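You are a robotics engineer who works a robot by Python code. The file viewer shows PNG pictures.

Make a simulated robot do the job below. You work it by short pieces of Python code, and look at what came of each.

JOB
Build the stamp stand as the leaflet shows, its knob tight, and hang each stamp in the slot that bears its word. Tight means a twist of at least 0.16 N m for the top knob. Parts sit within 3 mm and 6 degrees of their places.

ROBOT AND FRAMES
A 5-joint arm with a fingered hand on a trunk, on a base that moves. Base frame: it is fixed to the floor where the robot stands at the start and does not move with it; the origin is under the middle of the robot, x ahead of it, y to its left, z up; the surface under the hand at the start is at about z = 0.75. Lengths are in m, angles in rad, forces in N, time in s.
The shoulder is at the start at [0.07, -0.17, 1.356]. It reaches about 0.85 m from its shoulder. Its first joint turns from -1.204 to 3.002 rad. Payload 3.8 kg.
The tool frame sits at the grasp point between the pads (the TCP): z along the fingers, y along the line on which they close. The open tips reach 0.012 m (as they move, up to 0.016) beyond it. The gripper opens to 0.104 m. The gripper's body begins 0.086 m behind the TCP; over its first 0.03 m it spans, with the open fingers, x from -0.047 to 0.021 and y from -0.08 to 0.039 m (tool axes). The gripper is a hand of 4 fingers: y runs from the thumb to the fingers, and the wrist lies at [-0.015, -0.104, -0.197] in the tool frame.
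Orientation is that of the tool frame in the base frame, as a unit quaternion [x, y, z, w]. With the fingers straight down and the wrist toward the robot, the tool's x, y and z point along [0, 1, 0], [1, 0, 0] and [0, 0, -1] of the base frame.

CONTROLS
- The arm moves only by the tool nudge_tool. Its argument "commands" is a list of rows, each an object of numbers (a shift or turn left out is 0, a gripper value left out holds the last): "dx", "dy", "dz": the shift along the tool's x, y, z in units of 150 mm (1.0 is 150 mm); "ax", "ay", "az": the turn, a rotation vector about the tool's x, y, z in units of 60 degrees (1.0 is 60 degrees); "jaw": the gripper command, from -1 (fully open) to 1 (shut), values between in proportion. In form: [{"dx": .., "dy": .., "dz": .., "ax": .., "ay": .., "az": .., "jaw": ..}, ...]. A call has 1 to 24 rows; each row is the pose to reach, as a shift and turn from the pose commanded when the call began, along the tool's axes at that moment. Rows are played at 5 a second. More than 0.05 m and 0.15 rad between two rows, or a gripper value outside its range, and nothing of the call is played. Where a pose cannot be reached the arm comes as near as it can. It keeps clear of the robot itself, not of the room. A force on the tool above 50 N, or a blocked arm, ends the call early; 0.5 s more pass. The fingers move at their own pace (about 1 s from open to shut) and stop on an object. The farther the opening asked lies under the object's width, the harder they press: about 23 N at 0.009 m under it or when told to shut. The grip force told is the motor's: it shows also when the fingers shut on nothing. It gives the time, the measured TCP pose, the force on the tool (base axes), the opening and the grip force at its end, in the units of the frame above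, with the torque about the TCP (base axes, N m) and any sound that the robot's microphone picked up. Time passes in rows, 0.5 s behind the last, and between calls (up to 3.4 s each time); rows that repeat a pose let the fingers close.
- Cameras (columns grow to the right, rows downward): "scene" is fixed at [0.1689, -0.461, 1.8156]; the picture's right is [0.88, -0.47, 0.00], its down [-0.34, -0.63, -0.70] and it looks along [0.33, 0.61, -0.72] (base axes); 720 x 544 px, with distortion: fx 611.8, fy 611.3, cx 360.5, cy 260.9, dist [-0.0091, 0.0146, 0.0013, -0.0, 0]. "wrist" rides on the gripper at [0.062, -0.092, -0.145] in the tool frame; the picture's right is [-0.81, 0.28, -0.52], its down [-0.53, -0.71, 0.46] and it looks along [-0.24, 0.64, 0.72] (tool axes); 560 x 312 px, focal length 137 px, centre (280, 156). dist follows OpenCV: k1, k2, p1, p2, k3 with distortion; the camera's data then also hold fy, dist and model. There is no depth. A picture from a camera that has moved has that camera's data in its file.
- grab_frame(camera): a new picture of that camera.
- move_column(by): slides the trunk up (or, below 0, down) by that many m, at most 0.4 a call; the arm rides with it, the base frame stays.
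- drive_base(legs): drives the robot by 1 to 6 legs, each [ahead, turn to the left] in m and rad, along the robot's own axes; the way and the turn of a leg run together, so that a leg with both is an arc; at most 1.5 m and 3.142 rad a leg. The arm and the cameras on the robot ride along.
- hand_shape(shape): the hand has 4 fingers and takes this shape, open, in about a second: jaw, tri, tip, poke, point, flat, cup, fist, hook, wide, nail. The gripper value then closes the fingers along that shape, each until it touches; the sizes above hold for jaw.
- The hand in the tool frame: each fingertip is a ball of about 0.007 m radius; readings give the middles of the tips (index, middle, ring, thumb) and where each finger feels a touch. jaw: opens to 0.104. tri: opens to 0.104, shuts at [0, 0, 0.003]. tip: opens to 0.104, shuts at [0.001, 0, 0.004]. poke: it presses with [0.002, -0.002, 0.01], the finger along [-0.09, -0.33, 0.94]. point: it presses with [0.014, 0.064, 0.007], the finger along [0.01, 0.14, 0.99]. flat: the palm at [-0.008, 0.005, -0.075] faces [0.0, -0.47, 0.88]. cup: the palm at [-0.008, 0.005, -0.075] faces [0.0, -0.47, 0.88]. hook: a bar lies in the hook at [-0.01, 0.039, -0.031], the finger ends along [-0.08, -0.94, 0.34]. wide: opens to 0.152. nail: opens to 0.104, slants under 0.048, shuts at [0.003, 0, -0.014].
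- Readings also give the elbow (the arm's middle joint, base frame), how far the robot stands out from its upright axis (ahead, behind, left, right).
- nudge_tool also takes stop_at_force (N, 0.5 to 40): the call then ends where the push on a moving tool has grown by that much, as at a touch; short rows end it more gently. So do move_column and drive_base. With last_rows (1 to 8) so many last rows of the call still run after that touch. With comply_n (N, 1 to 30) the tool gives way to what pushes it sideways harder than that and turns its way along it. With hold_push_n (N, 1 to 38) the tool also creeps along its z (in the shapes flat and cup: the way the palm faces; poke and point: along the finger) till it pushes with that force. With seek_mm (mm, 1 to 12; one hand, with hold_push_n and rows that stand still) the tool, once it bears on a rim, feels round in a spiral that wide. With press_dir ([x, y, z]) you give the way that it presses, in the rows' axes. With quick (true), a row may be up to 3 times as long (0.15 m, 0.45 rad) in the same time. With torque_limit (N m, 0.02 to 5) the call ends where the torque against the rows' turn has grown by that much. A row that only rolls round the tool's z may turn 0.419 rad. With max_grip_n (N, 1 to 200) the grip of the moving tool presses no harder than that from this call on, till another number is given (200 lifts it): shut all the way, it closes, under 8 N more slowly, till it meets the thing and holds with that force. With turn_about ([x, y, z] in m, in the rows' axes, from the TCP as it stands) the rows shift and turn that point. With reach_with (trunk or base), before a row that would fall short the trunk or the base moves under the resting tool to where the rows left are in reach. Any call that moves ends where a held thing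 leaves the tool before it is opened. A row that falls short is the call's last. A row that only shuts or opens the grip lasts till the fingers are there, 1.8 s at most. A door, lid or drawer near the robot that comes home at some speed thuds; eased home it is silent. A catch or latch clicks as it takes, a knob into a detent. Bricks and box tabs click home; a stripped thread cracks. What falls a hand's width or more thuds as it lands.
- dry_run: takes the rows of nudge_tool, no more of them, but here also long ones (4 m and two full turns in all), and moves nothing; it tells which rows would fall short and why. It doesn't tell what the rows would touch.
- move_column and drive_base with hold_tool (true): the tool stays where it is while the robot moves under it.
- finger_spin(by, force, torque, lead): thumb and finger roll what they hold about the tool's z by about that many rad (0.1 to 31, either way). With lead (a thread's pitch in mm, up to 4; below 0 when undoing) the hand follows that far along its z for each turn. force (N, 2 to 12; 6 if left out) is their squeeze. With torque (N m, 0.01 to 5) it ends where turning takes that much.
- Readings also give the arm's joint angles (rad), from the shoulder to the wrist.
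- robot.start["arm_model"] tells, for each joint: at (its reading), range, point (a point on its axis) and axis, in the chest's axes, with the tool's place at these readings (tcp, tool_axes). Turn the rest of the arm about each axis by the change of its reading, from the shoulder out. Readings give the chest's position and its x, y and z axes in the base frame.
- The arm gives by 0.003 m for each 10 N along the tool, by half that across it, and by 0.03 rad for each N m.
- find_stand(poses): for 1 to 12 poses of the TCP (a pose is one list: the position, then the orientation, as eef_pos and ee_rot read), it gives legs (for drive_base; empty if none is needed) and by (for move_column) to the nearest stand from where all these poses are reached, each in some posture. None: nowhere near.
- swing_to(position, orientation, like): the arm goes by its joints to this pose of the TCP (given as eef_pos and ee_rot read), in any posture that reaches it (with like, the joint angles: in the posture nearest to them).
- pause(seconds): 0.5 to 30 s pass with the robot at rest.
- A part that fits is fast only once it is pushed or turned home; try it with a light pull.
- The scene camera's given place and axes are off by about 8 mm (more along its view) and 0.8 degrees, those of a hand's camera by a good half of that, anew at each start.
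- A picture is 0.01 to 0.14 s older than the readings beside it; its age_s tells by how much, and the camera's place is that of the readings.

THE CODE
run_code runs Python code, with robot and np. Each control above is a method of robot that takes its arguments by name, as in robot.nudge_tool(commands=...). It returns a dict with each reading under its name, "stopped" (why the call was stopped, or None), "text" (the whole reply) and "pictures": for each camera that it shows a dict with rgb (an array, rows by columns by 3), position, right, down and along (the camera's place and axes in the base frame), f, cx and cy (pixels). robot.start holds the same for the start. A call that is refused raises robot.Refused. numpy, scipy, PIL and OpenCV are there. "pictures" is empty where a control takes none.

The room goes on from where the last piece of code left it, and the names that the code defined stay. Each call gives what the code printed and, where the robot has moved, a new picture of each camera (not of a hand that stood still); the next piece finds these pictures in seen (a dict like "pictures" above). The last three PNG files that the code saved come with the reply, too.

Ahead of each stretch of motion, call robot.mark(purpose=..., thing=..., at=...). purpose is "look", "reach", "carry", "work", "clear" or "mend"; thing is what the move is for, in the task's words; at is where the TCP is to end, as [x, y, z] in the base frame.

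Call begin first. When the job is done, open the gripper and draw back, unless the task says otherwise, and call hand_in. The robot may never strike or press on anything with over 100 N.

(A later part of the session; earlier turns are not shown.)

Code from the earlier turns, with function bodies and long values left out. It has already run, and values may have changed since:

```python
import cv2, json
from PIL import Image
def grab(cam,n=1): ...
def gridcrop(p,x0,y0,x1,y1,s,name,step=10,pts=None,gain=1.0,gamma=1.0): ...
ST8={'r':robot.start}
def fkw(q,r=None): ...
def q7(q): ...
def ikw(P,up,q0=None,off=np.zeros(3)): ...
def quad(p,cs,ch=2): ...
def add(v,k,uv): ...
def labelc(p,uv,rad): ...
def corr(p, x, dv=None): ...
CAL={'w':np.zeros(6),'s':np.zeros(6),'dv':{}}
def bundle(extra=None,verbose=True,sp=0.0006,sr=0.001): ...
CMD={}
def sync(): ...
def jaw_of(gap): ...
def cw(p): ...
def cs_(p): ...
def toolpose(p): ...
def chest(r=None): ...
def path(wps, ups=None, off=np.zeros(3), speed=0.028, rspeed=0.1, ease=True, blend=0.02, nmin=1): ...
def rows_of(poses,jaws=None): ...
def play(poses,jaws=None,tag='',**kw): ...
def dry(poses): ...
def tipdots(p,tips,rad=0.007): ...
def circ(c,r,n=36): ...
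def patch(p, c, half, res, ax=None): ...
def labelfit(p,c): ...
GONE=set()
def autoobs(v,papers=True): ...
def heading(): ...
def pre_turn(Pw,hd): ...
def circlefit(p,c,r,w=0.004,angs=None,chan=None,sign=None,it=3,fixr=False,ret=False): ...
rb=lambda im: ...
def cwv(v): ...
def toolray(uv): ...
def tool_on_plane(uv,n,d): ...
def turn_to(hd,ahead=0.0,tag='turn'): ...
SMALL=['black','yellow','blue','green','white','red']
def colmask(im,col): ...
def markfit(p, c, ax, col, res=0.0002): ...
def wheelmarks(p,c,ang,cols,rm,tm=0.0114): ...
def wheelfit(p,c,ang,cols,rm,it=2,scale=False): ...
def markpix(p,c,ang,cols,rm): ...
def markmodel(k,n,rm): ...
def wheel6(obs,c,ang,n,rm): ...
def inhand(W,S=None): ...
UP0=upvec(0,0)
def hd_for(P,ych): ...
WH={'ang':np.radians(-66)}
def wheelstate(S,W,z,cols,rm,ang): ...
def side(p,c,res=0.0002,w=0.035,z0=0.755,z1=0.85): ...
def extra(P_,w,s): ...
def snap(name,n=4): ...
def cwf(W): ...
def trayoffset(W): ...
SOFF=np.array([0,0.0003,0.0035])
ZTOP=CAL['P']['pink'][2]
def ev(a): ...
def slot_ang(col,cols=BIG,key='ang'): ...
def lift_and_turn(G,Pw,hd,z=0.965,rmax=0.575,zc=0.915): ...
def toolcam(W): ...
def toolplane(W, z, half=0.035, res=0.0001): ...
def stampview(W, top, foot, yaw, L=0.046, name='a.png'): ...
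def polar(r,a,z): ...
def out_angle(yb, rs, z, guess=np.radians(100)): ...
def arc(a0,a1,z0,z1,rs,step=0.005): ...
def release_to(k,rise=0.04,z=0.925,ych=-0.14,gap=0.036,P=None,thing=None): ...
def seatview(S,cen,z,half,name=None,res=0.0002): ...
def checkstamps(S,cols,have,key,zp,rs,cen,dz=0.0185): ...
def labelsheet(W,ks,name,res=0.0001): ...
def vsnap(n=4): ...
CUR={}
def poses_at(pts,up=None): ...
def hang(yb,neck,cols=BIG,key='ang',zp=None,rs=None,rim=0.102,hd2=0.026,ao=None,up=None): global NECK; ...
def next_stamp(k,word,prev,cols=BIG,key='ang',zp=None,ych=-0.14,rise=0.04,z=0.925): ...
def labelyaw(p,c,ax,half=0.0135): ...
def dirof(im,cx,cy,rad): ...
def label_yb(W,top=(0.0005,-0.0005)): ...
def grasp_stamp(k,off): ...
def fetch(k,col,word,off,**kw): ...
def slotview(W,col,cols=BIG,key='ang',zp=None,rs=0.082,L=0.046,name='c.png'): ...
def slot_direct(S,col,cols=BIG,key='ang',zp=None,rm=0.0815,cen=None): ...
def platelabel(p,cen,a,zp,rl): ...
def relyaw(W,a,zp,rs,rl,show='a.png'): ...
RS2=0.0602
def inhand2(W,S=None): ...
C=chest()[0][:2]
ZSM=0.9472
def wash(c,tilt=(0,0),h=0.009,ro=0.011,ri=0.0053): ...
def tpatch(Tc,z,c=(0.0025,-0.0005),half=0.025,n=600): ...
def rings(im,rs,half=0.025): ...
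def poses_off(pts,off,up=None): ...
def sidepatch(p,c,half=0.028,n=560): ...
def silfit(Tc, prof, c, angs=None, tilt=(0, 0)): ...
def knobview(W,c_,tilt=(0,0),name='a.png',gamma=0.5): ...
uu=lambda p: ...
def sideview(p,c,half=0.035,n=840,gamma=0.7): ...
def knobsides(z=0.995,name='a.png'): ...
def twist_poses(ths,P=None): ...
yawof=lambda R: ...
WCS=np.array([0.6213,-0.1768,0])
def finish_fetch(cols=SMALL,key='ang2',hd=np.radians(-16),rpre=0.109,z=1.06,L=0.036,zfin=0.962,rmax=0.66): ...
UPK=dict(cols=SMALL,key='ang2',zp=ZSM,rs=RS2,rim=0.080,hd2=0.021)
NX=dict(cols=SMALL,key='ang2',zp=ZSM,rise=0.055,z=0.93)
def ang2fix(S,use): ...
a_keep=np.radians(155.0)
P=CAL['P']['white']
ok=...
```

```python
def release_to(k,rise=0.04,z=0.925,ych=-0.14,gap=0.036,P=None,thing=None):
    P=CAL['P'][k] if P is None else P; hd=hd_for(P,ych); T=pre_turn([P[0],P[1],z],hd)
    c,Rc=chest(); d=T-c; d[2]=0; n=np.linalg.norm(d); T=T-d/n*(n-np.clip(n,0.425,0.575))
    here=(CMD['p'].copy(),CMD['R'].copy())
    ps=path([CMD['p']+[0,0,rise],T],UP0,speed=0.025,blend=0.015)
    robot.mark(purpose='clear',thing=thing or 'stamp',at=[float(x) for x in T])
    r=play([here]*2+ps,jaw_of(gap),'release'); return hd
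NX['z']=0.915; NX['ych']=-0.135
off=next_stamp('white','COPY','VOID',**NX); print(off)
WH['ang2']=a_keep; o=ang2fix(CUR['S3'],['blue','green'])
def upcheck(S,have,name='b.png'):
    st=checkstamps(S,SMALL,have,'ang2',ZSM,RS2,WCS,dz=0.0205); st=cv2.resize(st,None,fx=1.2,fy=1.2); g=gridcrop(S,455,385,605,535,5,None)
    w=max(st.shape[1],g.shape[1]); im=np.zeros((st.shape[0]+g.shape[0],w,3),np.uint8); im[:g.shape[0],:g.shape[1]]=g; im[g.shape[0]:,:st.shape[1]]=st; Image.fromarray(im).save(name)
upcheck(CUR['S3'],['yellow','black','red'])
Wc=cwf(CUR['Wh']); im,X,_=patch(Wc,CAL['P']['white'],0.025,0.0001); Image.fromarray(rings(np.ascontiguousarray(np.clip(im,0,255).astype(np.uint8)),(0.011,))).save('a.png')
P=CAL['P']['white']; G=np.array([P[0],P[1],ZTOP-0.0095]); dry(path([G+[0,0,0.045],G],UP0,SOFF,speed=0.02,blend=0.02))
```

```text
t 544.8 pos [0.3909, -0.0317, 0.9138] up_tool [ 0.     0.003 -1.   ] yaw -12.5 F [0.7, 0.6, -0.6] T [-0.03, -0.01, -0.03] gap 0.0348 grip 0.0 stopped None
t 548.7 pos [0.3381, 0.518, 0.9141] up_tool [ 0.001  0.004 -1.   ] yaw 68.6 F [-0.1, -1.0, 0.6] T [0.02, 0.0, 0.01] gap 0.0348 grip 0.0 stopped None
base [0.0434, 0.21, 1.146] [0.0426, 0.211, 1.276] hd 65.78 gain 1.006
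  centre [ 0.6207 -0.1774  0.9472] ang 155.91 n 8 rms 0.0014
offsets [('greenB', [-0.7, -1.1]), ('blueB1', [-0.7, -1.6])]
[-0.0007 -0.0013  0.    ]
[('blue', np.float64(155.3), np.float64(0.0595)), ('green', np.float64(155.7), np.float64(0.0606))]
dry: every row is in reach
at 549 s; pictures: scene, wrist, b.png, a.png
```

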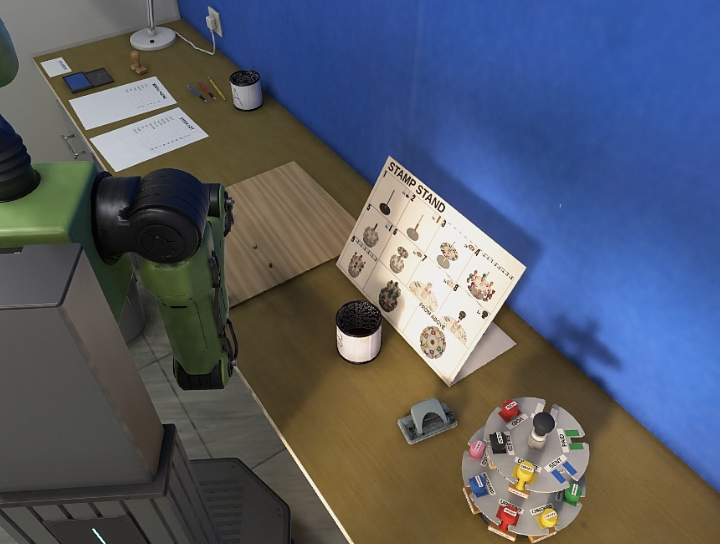

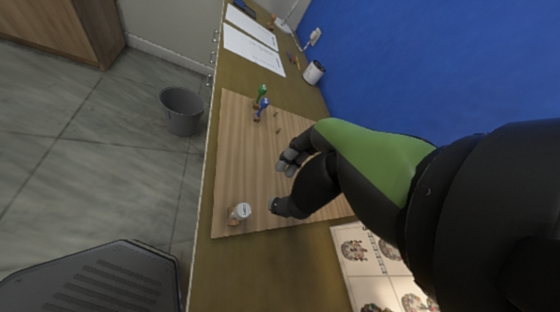

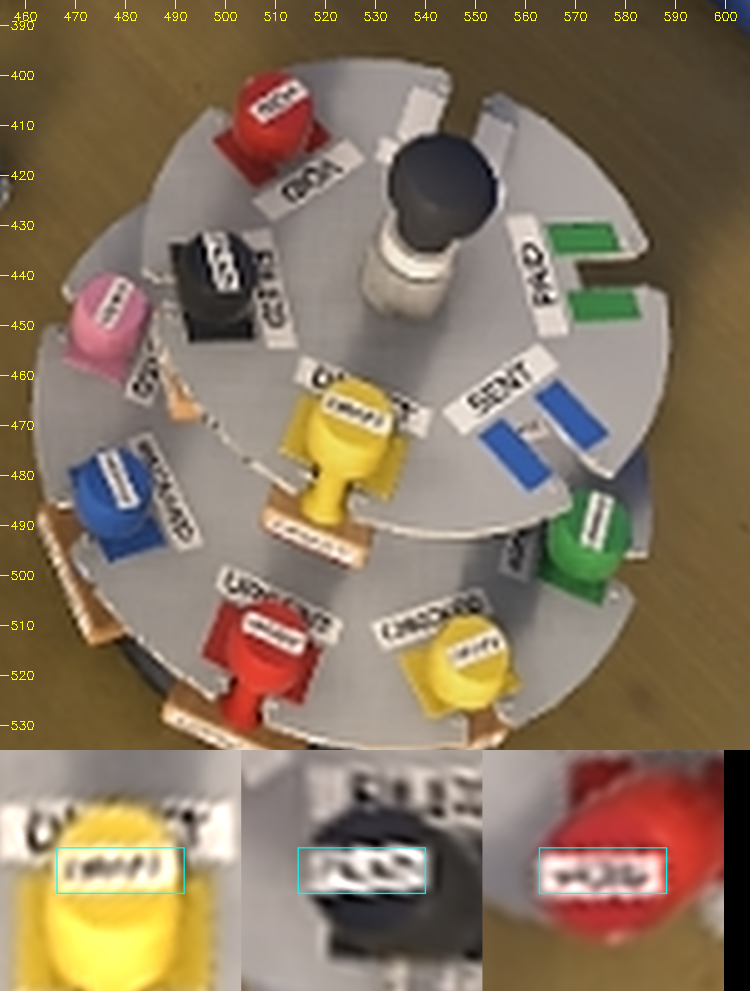

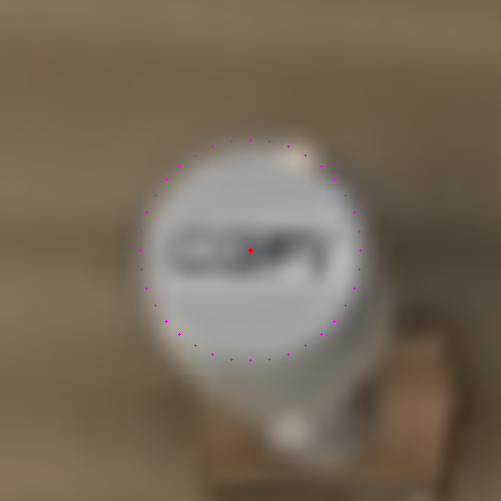

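```python
WH['ang2']=np.radians(155.4)
def finish_fetch(cols=SMALL,key='ang2',hd=np.radians(-16),rpre=0.109,z=1.06,L=0.031,zfin=0.962,rmax=0.66,zc=0.915):
    k,col,word=CUR['k'],CUR['col'],CUR['word']; G=CMD['p']+CMD['R']@SOFF
    GONE.add(k); ph=slot_ang(col,cols,key); print('slot at',np.degrees(ph))
    robot.mark(purpose='carry',thing=word+' stamp',at=[float(x) for x in polar(RS2,np.radians(95),zfin)])
    lift_and_turn(G,polar(rpre,ph,0),hd,z=z,rmax=rmax,zc=zc)
    W=vsnap(6); S=grab('scene',4); CUR.update(W=W,S=S); CUR['ym']=label_yb(W); print('yb expected %.1f measured %.1f'%(np.degrees(CUR['yb']),np.degrees(CUR['ym'])),ST8['r']['fingertips'])
    stampview(W,(0.0005,-0.0005),(0.0005,-0.0005),CUR['ym'],L=L)
fetch('white','white','COPY',np.array([-0.0004,-0.0004,0]),zc=0.865)
```

```text
t 551.8 pos [0.316, 0.4984, 0.8314] up_tool [ 0.002 -0.    -1.   ] yaw 70.3 F [0.1, 0.5, -0.2] T [0.0, 0.02, -0.02] gap 0.0166 grip 9.0 stopped None
  >> ['mean force: [0.04, -0.04, 0.25]', 'touch: [[0.0063, 0.0095, 0.0041], [-0.0068, 0.0114, 0.0041], -, [-0.0007, -0.0111, 0.0028]]']
[[0.0092, 0.0128, 0.0043], [-0.0085, 0.0157, 0.0045], [-0.0254, -0.0068, -0.0604], [0.0004, -0.0169, 0.0031]]
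slot at 35.400000000000034
t 555.2 pos [0.4121, 0.758, 1.0635] up_tool [-0.    -0.002 -1.   ] yaw 73.2 F [-0.8, 0.1, -0.1] T [0.04, 0.01, 0.0] gap 0.017 grip 9.1 stopped None
  >> ['touch: [[0.0063, 0.0094, 0.0041], [-0.0062, 0.0106, 0.0044], -, [-0.0008, -0.0111, 0.0035]]']
t 559.2 pos [0.6421, -0.0601, 1.0642] up_tool [ 0.006 -0.    -1.   ] yaw -7.4 F [-0.7, 0.4, -0.6] T [0.02, -0.01, 0.0] gap 0.0177 grip 9.4 stopped None
base [0.0414, 0.2135, -0.25] [0.0424, 0.211, 1.276] hd -14.50 gain 0.991
  >> ['touch: [[0.006, 0.0094, 0.0035], [-0.0083, 0.0125, 0.0039], -, [-0.0024, -0.0111, 0.0019]]']
yb expected 26.4 measured 25.5 [[0.0092, 0.0128, 0.0043], [-0.0085, 0.0157, 0.0045], [-0.025, -0.004, -0.0658], [0.0002, -0.0153, 0.0021]]
at 559 s; pictures: scene, wrist, a.png
```

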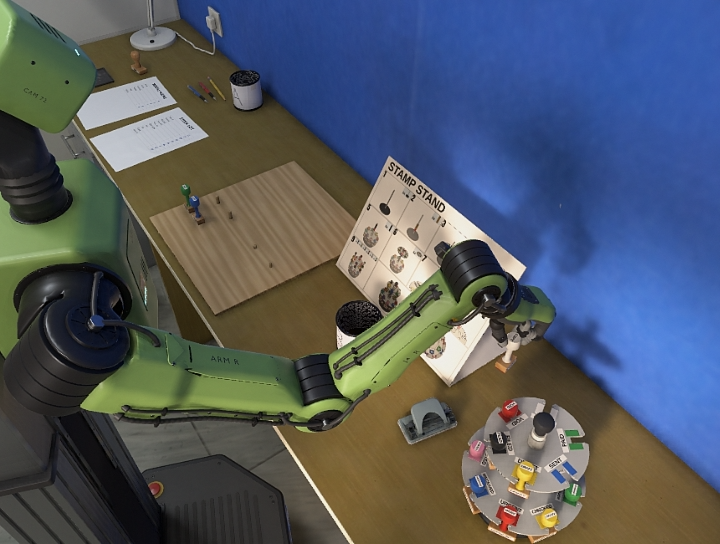

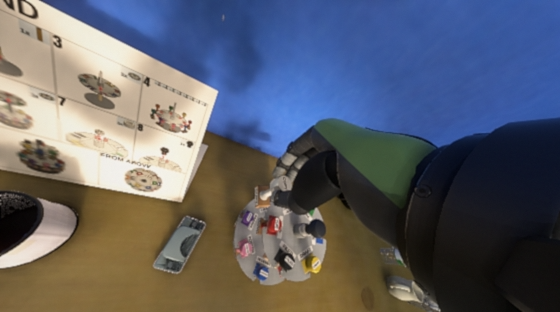

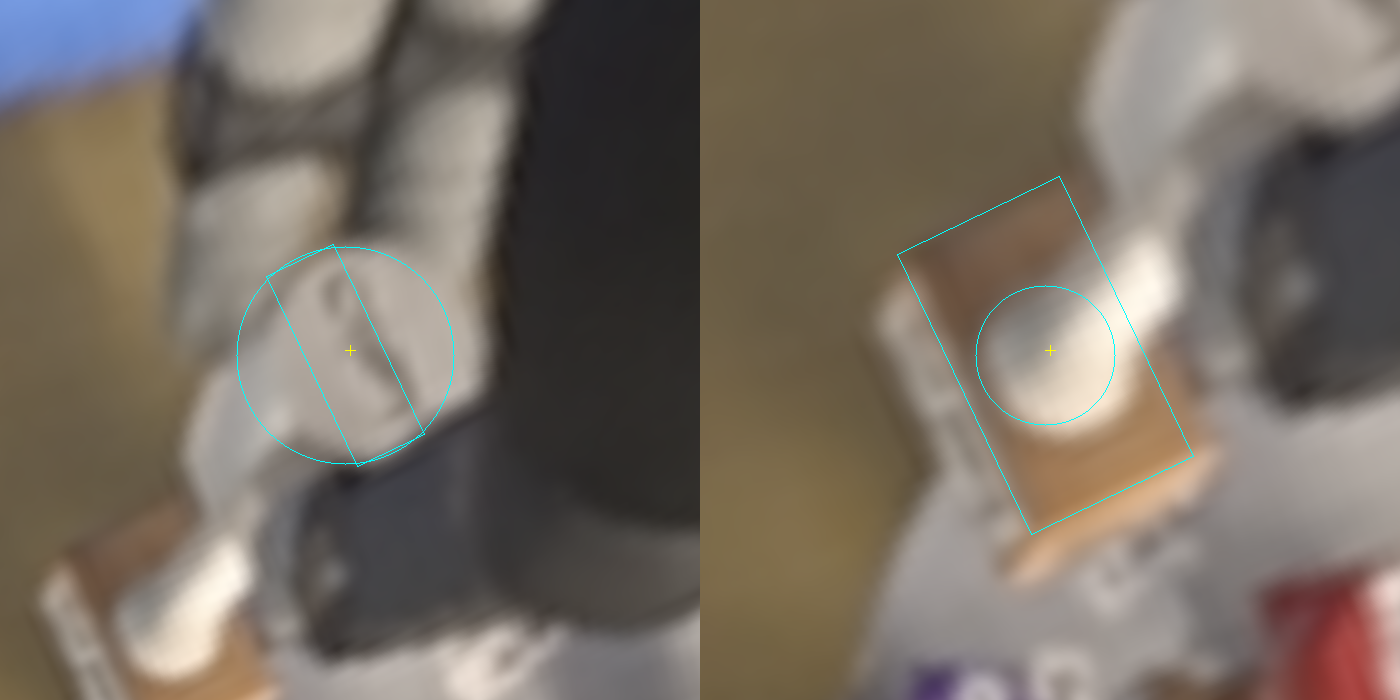

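```python
a0=WH['ang2']; ph=slot_ang('white',SMALL,'ang2')
ok=hang(np.radians(27),(-0.0011,-0.0005),**UPK); print(ok)
WH['ang2']=a0+CUR['ao']-ph+np.radians(1); o=ang2fix(CUR['S2'],['blue','green'])
slotview(CUR['W2'],'white',SMALL,'ang2',ZSM,RS2,L=0.031)
```

```text
in 35.4 out 99.0
t 561.4 pos [0.699, -0.1206, 0.977] up_tool [-0.004  0.005 -1.   ] yaw -15.0 F [0.2, -0.2, -0.8] T [0.01, -0.01, -0.03] gap 0.0175 grip 9.2 stopped None
  >> ['touch: [[0.0055, 0.0088, 0.0044], [-0.0065, 0.011, 0.0036], -, [-0.002, -0.0108, 0.0029]]']
t 566.5 pos [0.615, -0.1147, 0.9596] up_tool [ 0.002 -0.003 -1.   ] yaw -17.8 F [-0.6, -0.2, 1.2] T [0.02, -0.01, -0.03] gap 0.016 grip 8.8 stopped None
  >> ['touch: [[0.0048, 0.0089, 0.0041], [-0.0069, 0.0114, 0.0044], -, [-0.002, -0.0115, 0.0036]]']
r 0.0605 a 99.0 z 0.9292
  centre [ 0.621  -0.178   0.9472] ang 220.24 n 4 rms 0.0007
slot now 100.2
True
[('blue', np.float64(-140.9), np.float64(0.0598))]
at 566 s; pictures: scene, wrist, b.png, c.png
```

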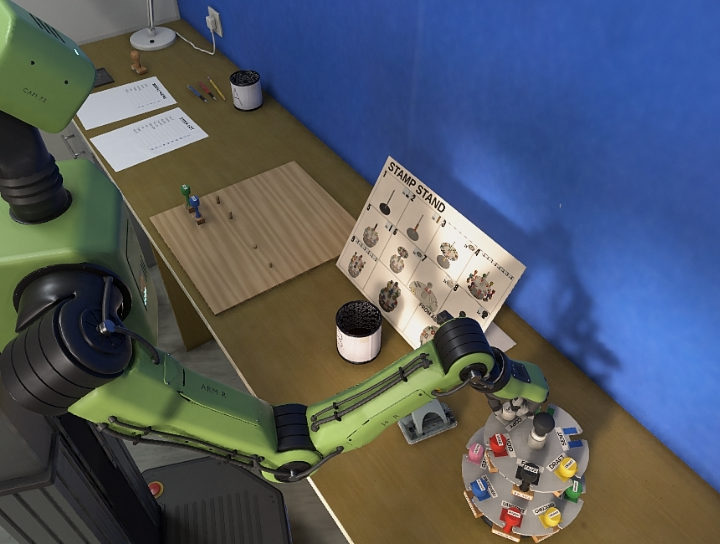

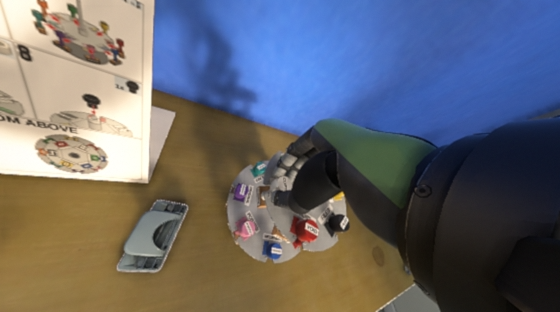

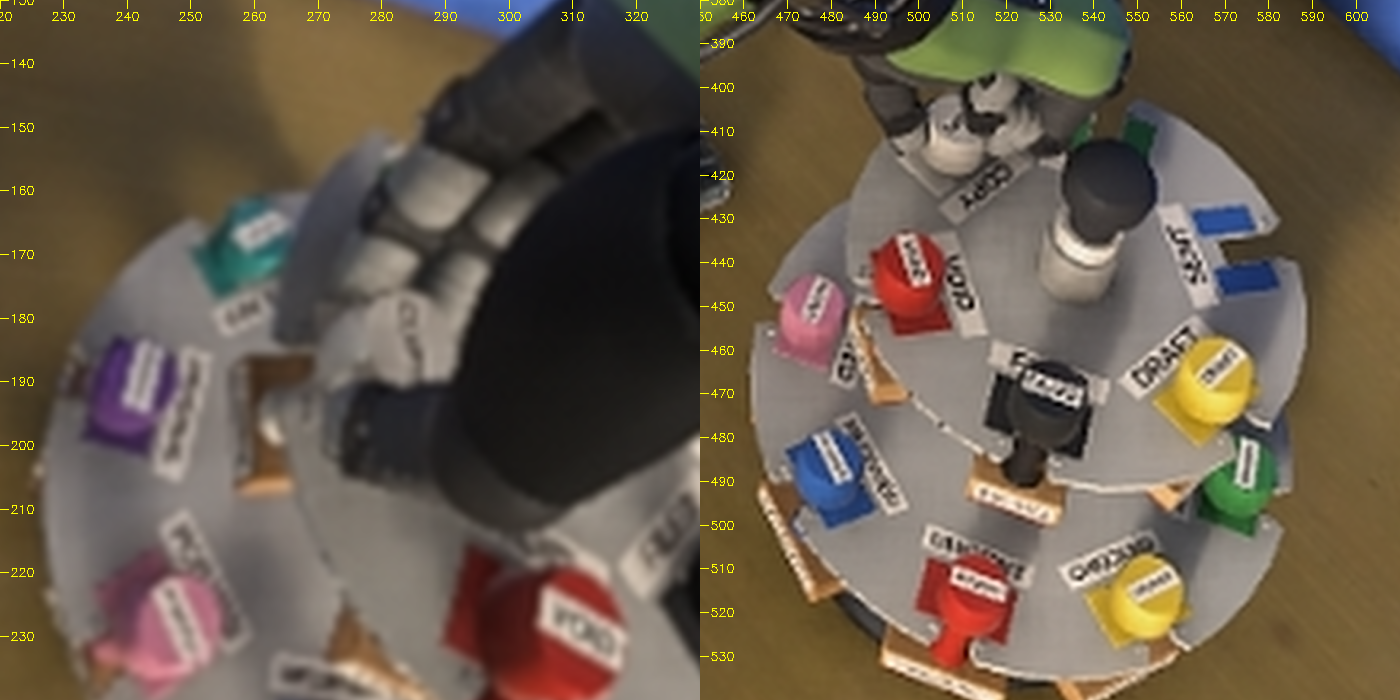

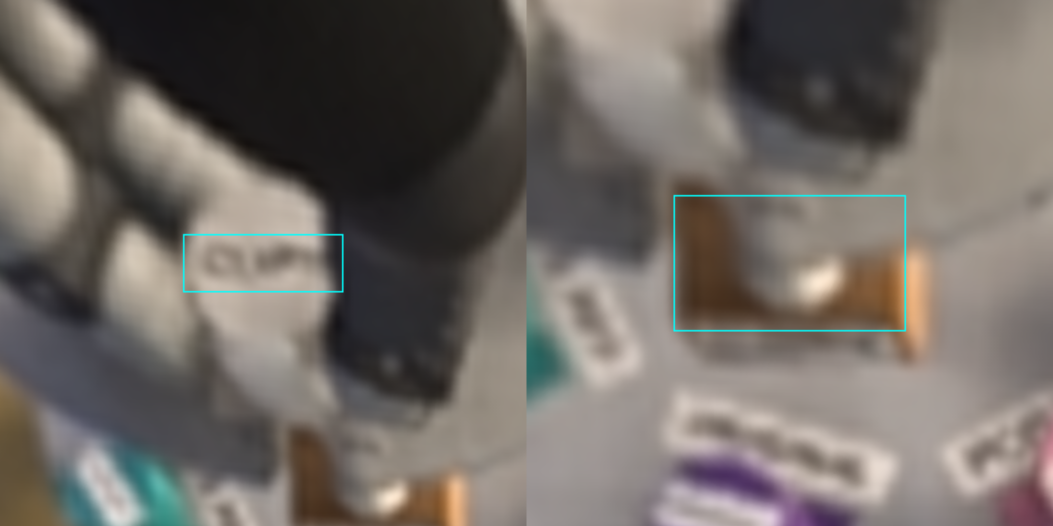

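```python
a_keep=np.radians(219.4); WH['ang2']=a_keep; NX['z']=0.935; NX['ych']=-0.14
off=next_stamp('greenB','PAID','COPY',**NX); print(off)
WH['ang2']=a_keep; o=ang2fix(CUR['S3'],['blue','green'])
S=CUR['S3']; upcheck(S,['yellow','black','red','white'])
im,X,_=patch(cs_(S),np.array([WCS[0],WCS[1],ZSM]),0.1,0.00025,ev(slot_ang('green',SMALL,'ang2'))); im=rings(np.ascontiguousarray(np.clip(im,0,255).astype(np.uint8)),(0.0544,0.08),half=0.1); cv2.line(im,(400,0),(400,400),(255,0,0),1); Image.fromarray(im).save('a.png')
```

```text
t 569.7 pos [0.5578, -0.0408, 0.9357] up_tool [-0.001 -0.001 -1.   ] yaw -6.5 F [-0.6, -0.6, 0.2] T [-0.01, 0.02, -0.01] gap 0.0367 grip 0.0 stopped None
t 573.8 pos [0.2886, 0.731, 0.935] up_tool [ 0.  0. -1.] yaw 84.3 F [0.5, -0.2, 0.1] T [-0.04, 0.01, 0.02] gap 0.0367 grip 0.0 stopped None
base [0.0395, 0.2117, 1.33] [0.0423, 0.2113, 1.276] hd 76.17 gain 1.013
  centre [ 0.622  -0.1765  0.9472] ang 219.64 n 3 rms 0.0002
offsets []
[0. 0. 0.]
[('blue', np.float64(-140.0), np.float64(0.06))]
at 574 s; pictures: scene, wrist, b.png, a.png
```

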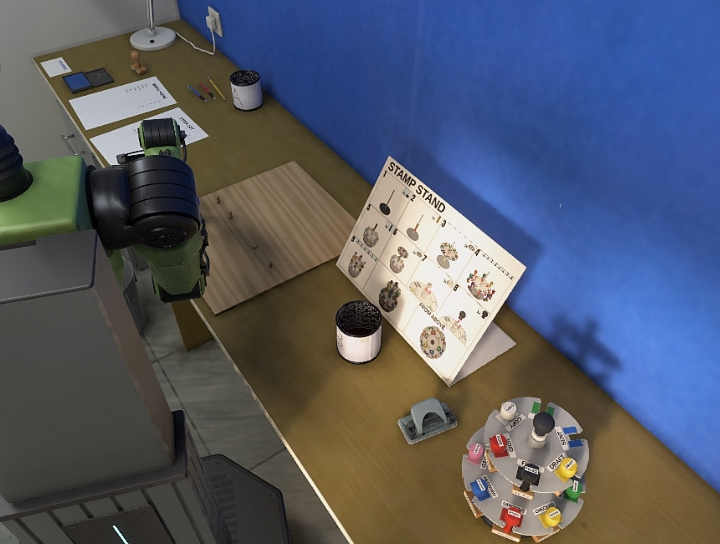

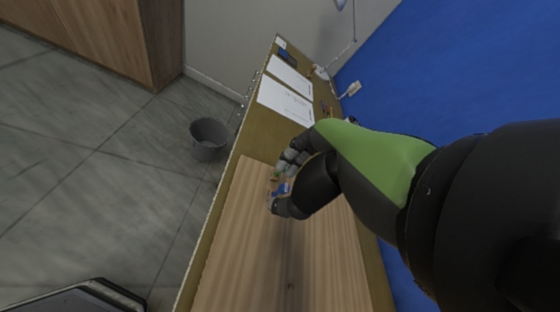

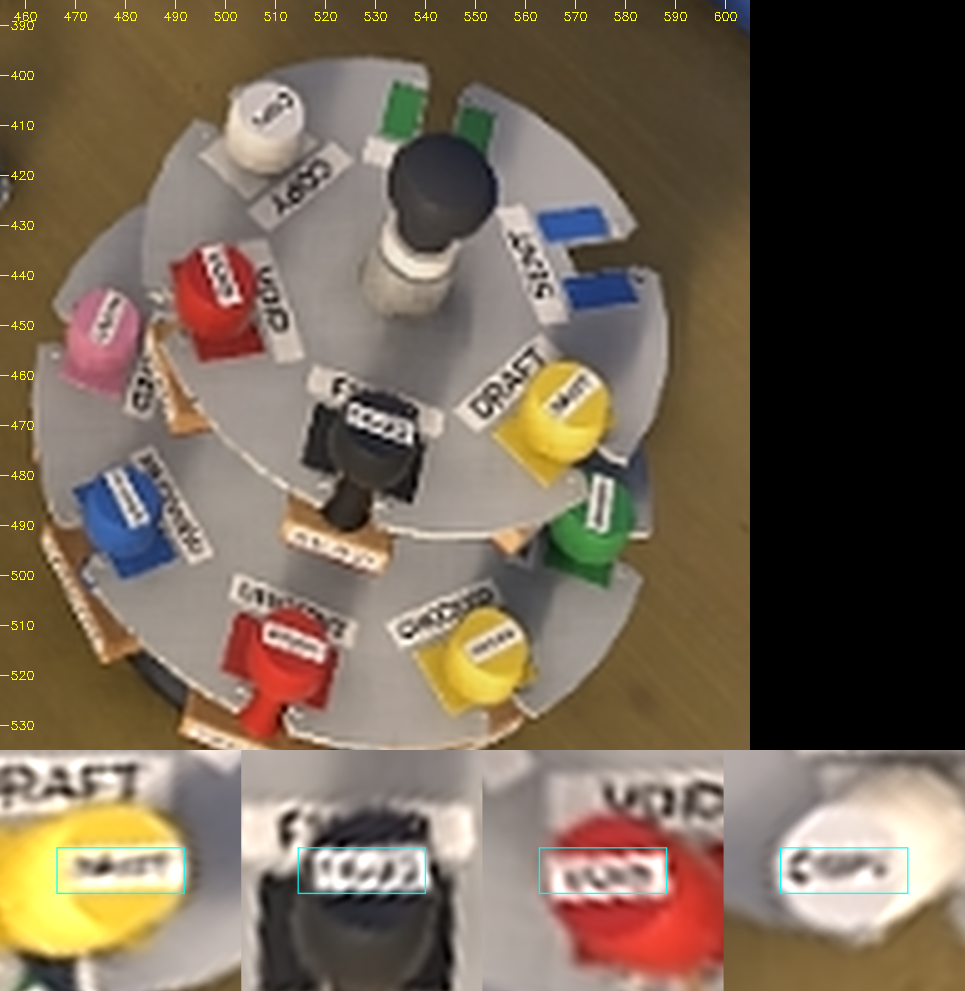

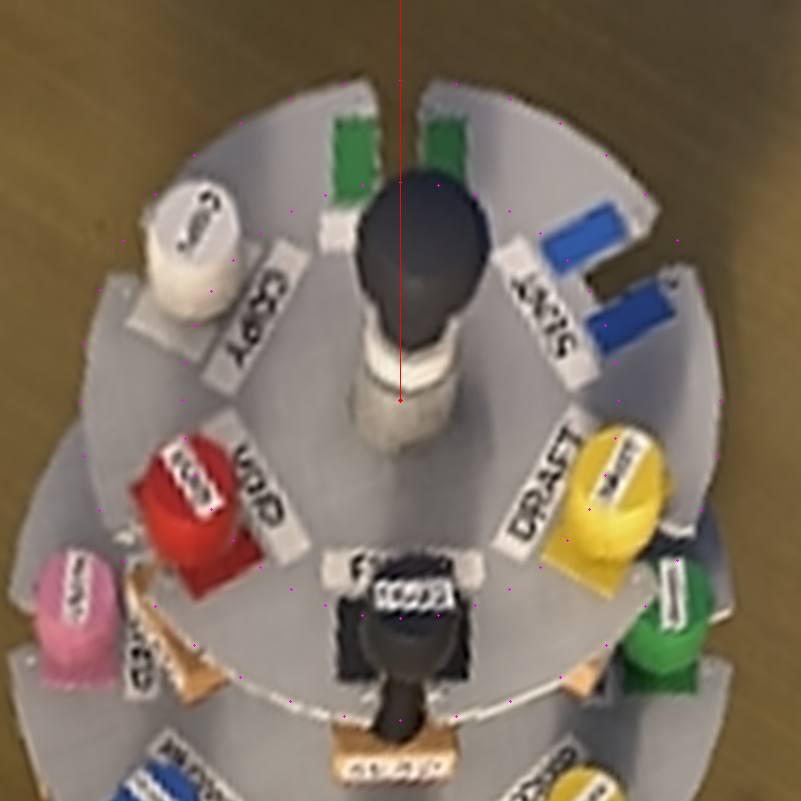

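```python
WH['ang2']=np.radians(219.5)
P=CAL['P']['greenB']; G=np.array([P[0],P[1],ZTOP-0.0095]); dry(path([G+[0,0,0.045],G],UP0,SOFF,speed=0.02,blend=0.02))
fetch('greenB','green','PAID',np.array([-0.001,-0.0012,0]))
```

```text
dry: every row is in reach
t 577.7 pos [0.3443, 0.8384, 0.8306] up_tool [-0.002  0.002 -1.   ] yaw 77.8 F [-1.6, -0.1, -0.4] T [0.03, -0.04, 0.0] gap 0.0182 grip 8.8 stopped None
  >> ['mean force: [-0.08, 0.18, -0.14]', 'touch: [[0.0055, 0.0101, 0.0036], [-0.0074, 0.0109, 0.0044], -, [0.0009, -0.011, 0.0017]]']
[[0.0088, 0.0142, 0.0045], [-0.0093, 0.0146, 0.0039], [-0.0249, -0.0072, -0.0587], [-0.0008, -0.0173, 0.0022]]
slot at 39.499999999999986
t 580.1 pos [0.3038, 0.8156, 1.0633] up_tool [ 0.002 -0.    -1.   ] yaw 83.9 F [0.3, -0.6, -0.3] T [-0.04, 0.0, -0.03] gap 0.0174 grip 9.6 stopped None
  >> ['touch: [[0.0063, 0.0095, 0.0039], [-0.0074, 0.0094, 0.0037], -, [0.0007, -0.0109, 0.0017]]']
t 584.2 pos [0.644, -0.0563, 1.0624] up_tool [ 0.003 -0.    -1.   ] yaw -6.5 F [-0.9, 0.5, -0.3] T [0.03, -0.03, 0.0] gap 0.0173 grip 8.6 stopped None
base [0.0416, 0.2114, -0.252] [0.0423, 0.2108, 1.276] hd -14.37 gain 0.992
  >> ['touch: [[0.0062, 0.0088, 0.0038], [-0.007, 0.0108, 0.0042], -, [-0.0006, -0.0105, 0.001]]']
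yb expected 18.7 measured 15.6 [[0.0081, 0.0137, 0.0041], [-0.0093, 0.015, 0.0028], [-0.0248, -0.0061, -0.0657], [0.0005, -0.0172, 0.0036]]
at 584 s; pictures: scene, wrist, a.png
```

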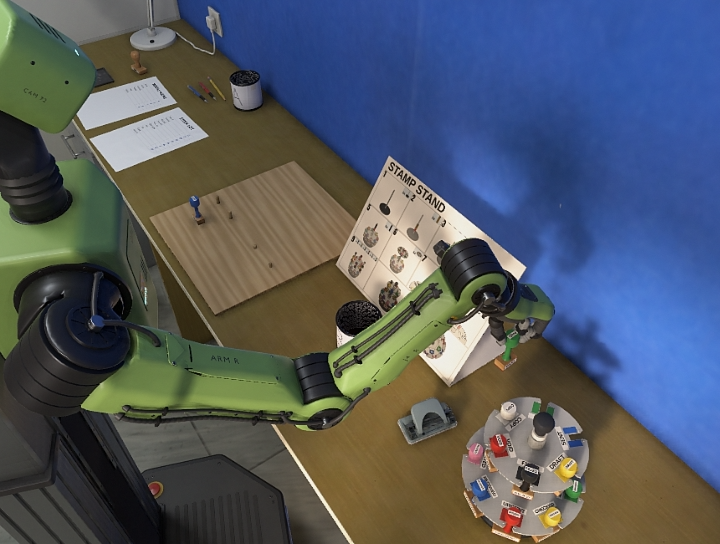

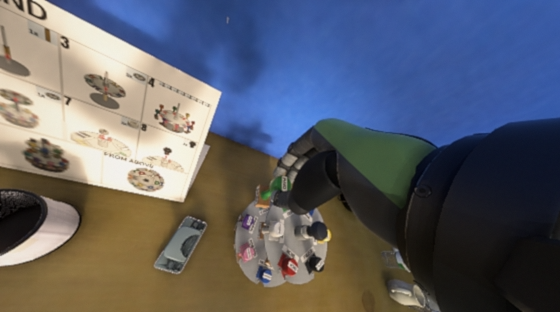

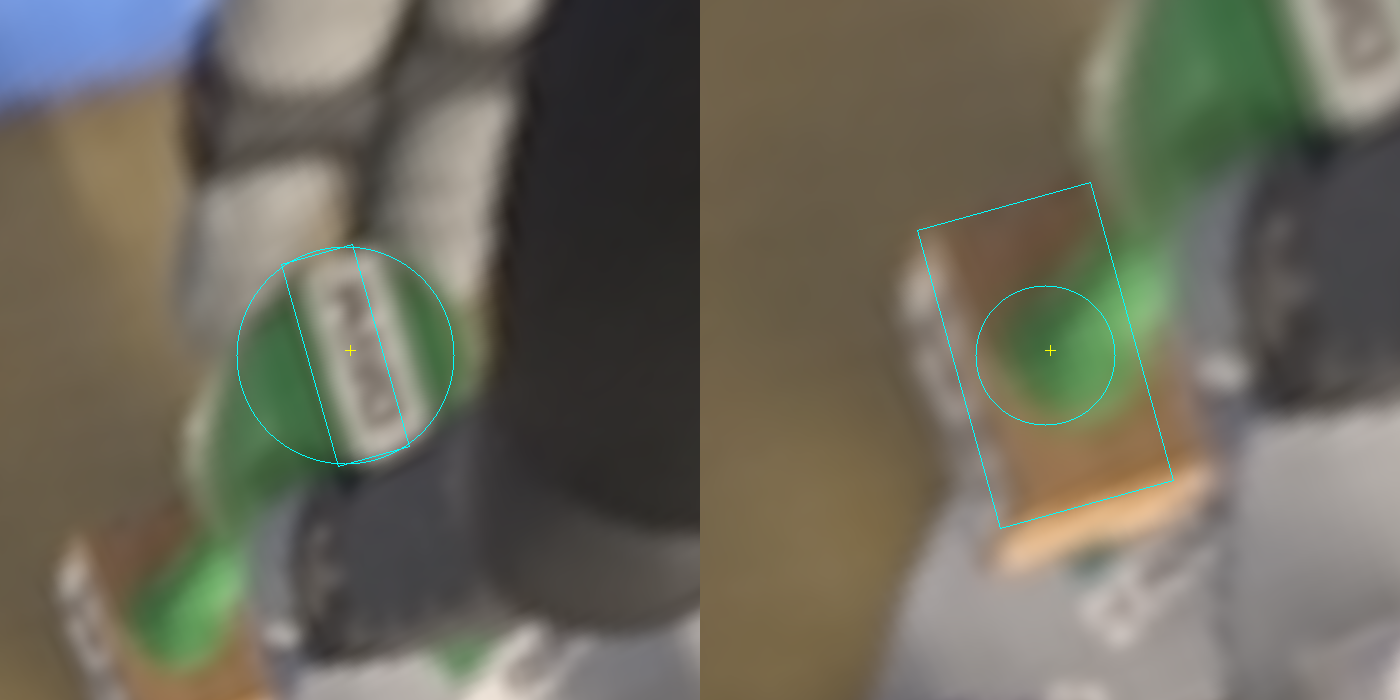

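```python
a0=WH['ang2']; ph=slot_ang('green',SMALL,'ang2')
ok=hang(np.radians(17),(-0.0012,-0.0005),**UPK); print(ok)
WH['ang2']=a0+CUR['ao']-ph+np.radians(0.5); o=ang2fix(CUR['S2'],['blue'])
slotview(CUR['W2'],'green',SMALL,'ang2',ZSM,RS2,L=0.031)
```

```text
in 39.5 out 89.6
t 586.3 pos [0.6943, -0.1175, 0.9769] up_tool [ 0.003  0.002 -1.   ] yaw -14.6 F [-0.3, 0.0, 0.2] T [0.03, -0.03, 0.0] gap 0.0173 grip 8.8 stopped None
  >> ['touch: [[0.0058, 0.0096, 0.0042], [-0.0068, 0.0111, 0.0033], -, [0.0004, -0.0108, 0.0025]]']
t 590.8 pos [0.6229, -0.1133, 0.9605] up_tool [-0.002 -0.001 -1.   ] yaw -17.2 F [-0.8, 0.2, 0.8] T [-0.03, 0.0, 0.02] gap 0.0177 grip 8.7 stopped None
  >> ['touch: [[0.0061, 0.0089, 0.003], [-0.007, 0.0108, 0.0035], -, [0.0005, -0.0109, 0.0014]]']
r 0.0605 a 89.6 z 0.9292
  centre [ 0.6202 -0.1775  0.9472] ang 270.20 n 3 rms 0.0017
slot now 90.2
True
[]
at 591 s; pictures: scene, wrist, b.png, c.png
```

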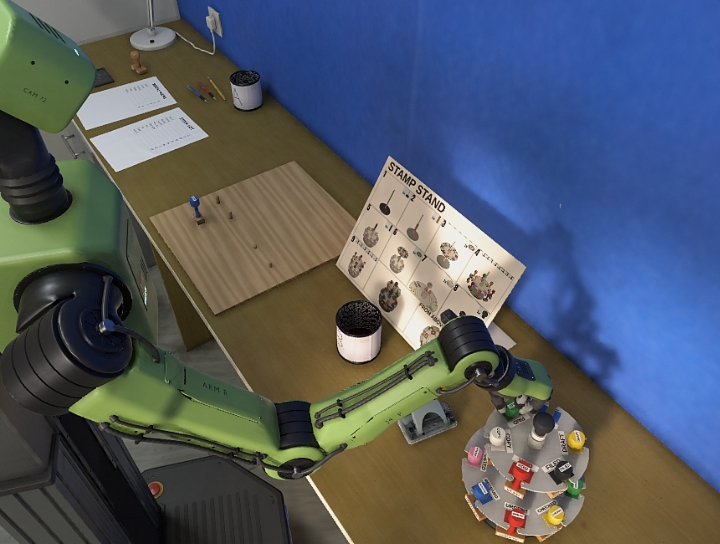

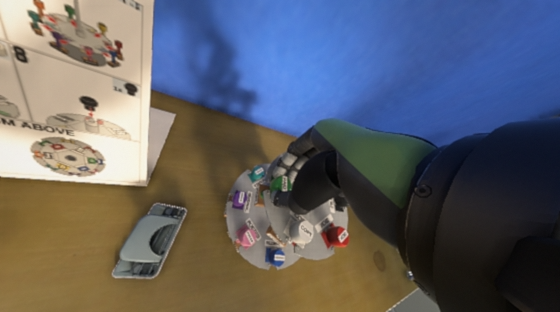

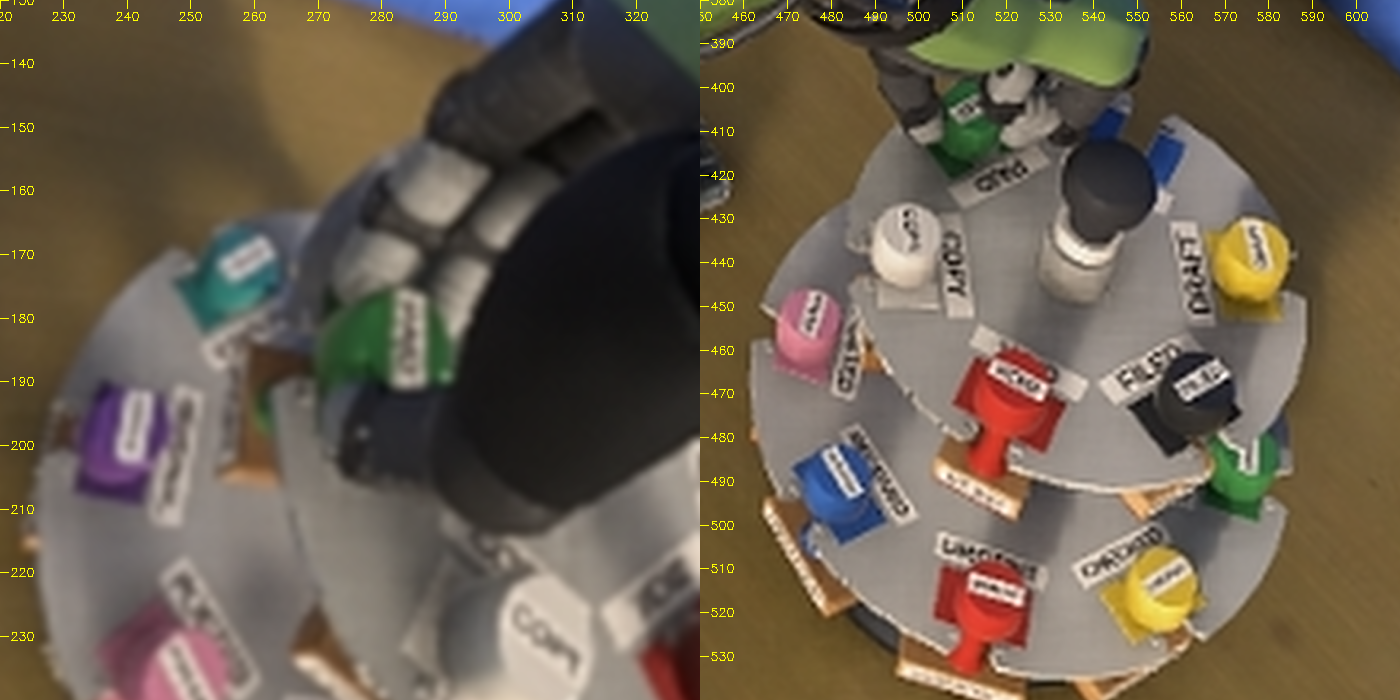

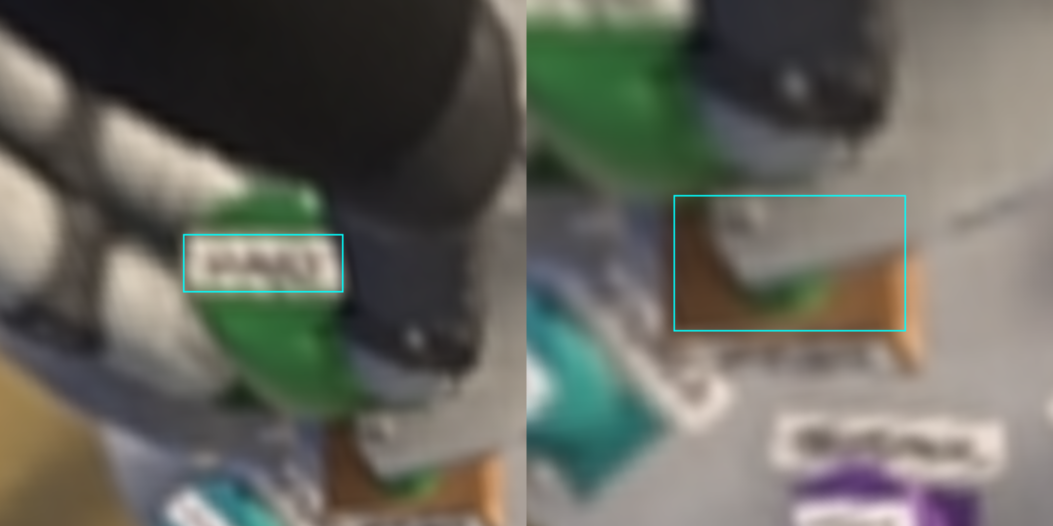

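```python
a_keep=np.radians(270.1); WH['ang2']=a_keep
off=next_stamp('blueB1','SENT','PAID',**NX); print(off)
WH['ang2']=a_keep; o=ang2fix(CUR['S3'],['blue'])
S=CUR['S3']; upcheck(S,['yellow','black','red','white','green'])
def slotline(S,col,name='a.png'):
    im,X,_=patch(cs_(S),np.array([WCS[0],WCS[1],ZSM]),0.1,0.00025,ev(slot_ang(col,SMALL,'ang2'))); im=rings(np.ascontiguousarray(np.clip(im,0,255).astype(np.uint8)),(0.0544,0.08),half=0.1); cv2.line(im,(400,0),(400,400),(255,0,0),1); Image.fromarray(im).save(name)
slotline(S,'blue')
```

```text
t 594.1 pos [0.5563, -0.047, 0.9356] up_tool [-0.001  0.004 -1.   ] yaw -7.8 F [0.2, -0.3, -0.1] T [0.02, 0.03, 0.0] gap 0.0369 grip 0.1 stopped None
t 598.1 pos [0.3233, 0.7124, 0.935] up_tool [ 0.     0.004 -1.   ] yaw 79.6 F [0.0, -0.6, 0.1] T [0.0, 0.02, 0.0] gap 0.0369 grip 0.1 stopped None
base [0.0445, 0.2074, 1.276] [0.0424, 0.2112, 1.276] hd 73.05 gain 0.998
  centre [ 0.6219 -0.1773  0.9472] ang 269.80 n 5 rms 0.0013
offsets []
[0. 0. 0.]
[('blue', np.float64(-90.5), np.float64(0.0608))]
at 598 s; pictures: scene, wrist, b.png, a.png
```

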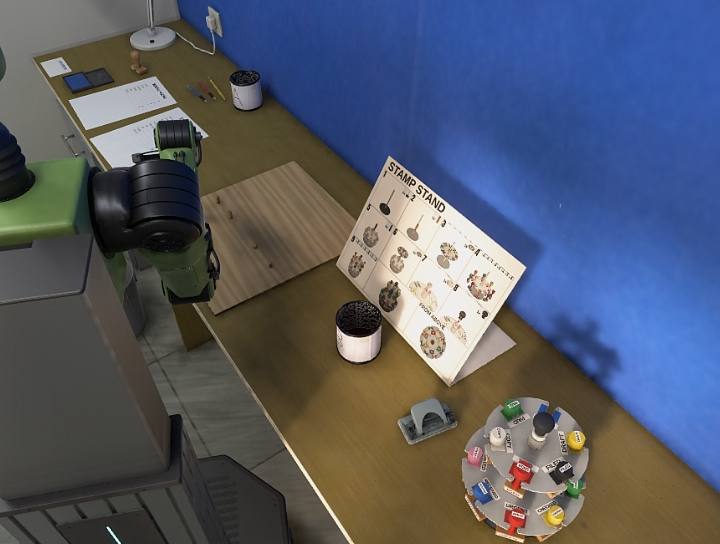

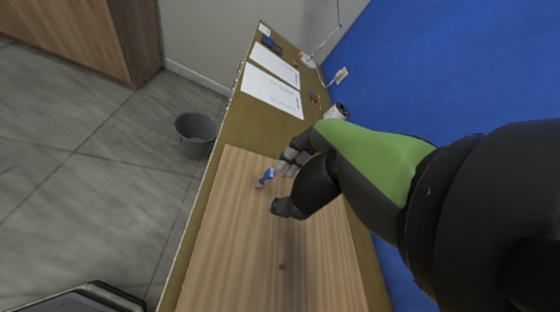

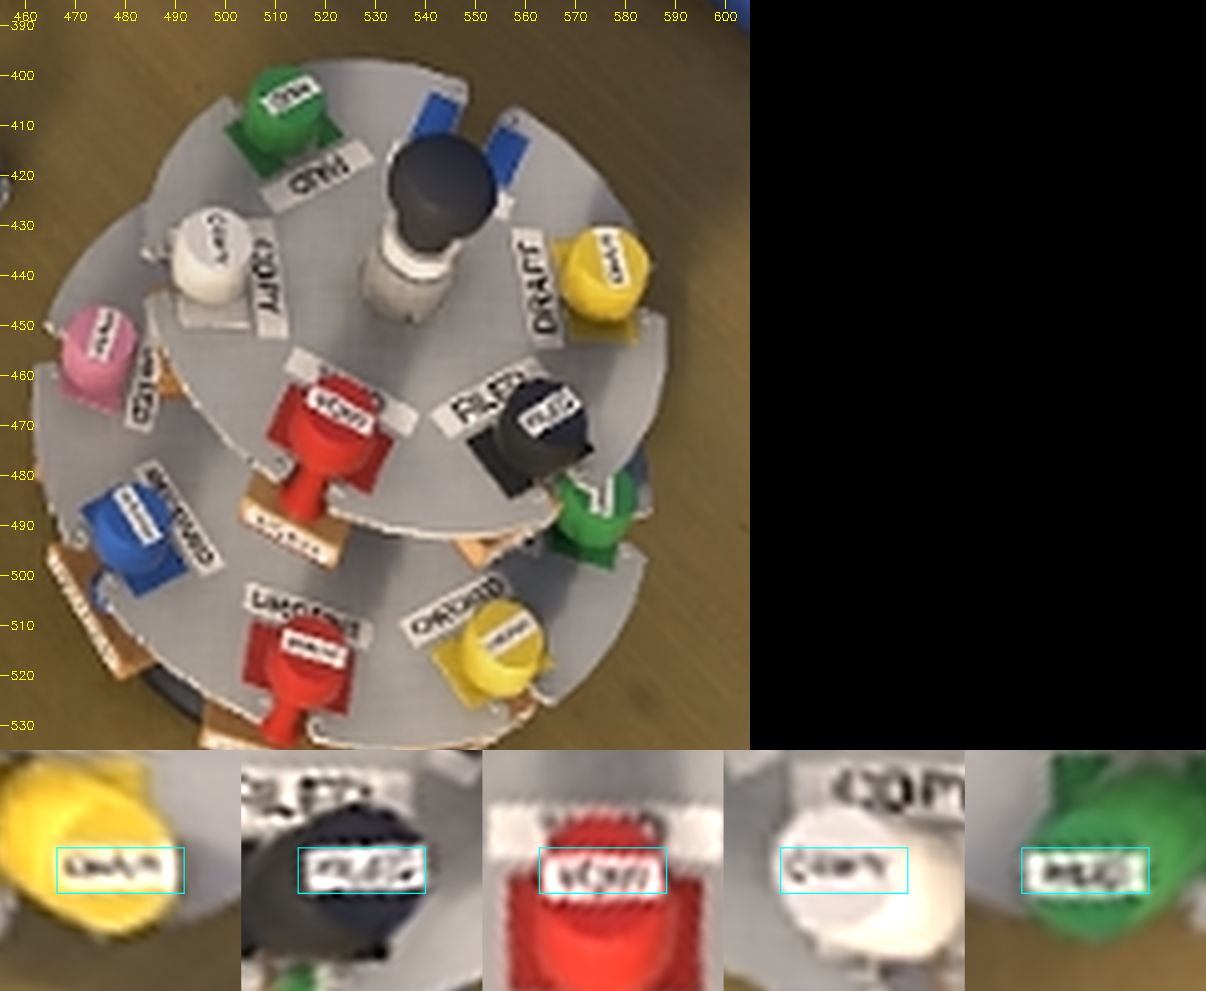

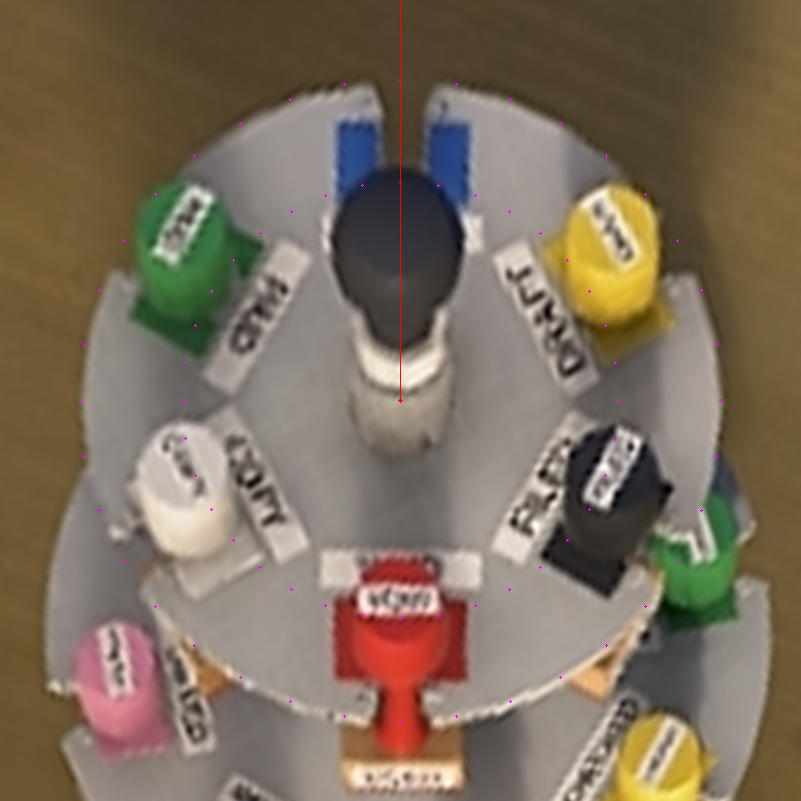

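```python
WH['ang2']=np.radians(269.6)
fetch('blueB1','blue','SENT',np.array([-0.001,-0.0012,0]))
```

```text
t 601.6 pos [0.3495, 0.7844, 0.8308] up_tool [ 0.  0. -1.] yaw 77.4 F [0.2, -0.1, -0.9] T [0.0, -0.02, 0.03] gap 0.0177 grip 6.8 stopped None
  >> ['mean force: [0.16, -0.06, 0.02]', 'touch: [[0.0057, 0.0104, 0.0037], [-0.0064, 0.0104, 0.0035], -, [0.0009, -0.0118, 0.0025]]']
[[0.0074, 0.0155, 0.0045], [-0.0094, 0.0145, 0.0033], [-0.0254, -0.0065, -0.0568], [0.0005, -0.0163, 0.0026]]
slot at 29.59999999999999
t 603.1 pos [0.3498, 0.7849, 0.9272] up_tool [ 0.  0. -1.] yaw 77.8 F [-0.2, -0.1, -0.4] T [-0.01, 0.0, -0.02] gap 0.0053 grip 0.0 stopped stopped in row 6: the held thing left the tool; the commanded pose is now the measured one
  >> ['stopped in row 6: the held thing left the tool; the commanded pose is now the measured one']
yb expected 19.3 measured -47.6 [[0.009, 0.0088, 0.0034], [-0.0094, 0.0079, 0.0038], [-0.0259, -0.0072, -0.0561], [0.0008, -0.0104, 0.0027]]
at 603 s; pictures: scene, wrist, a.png
```

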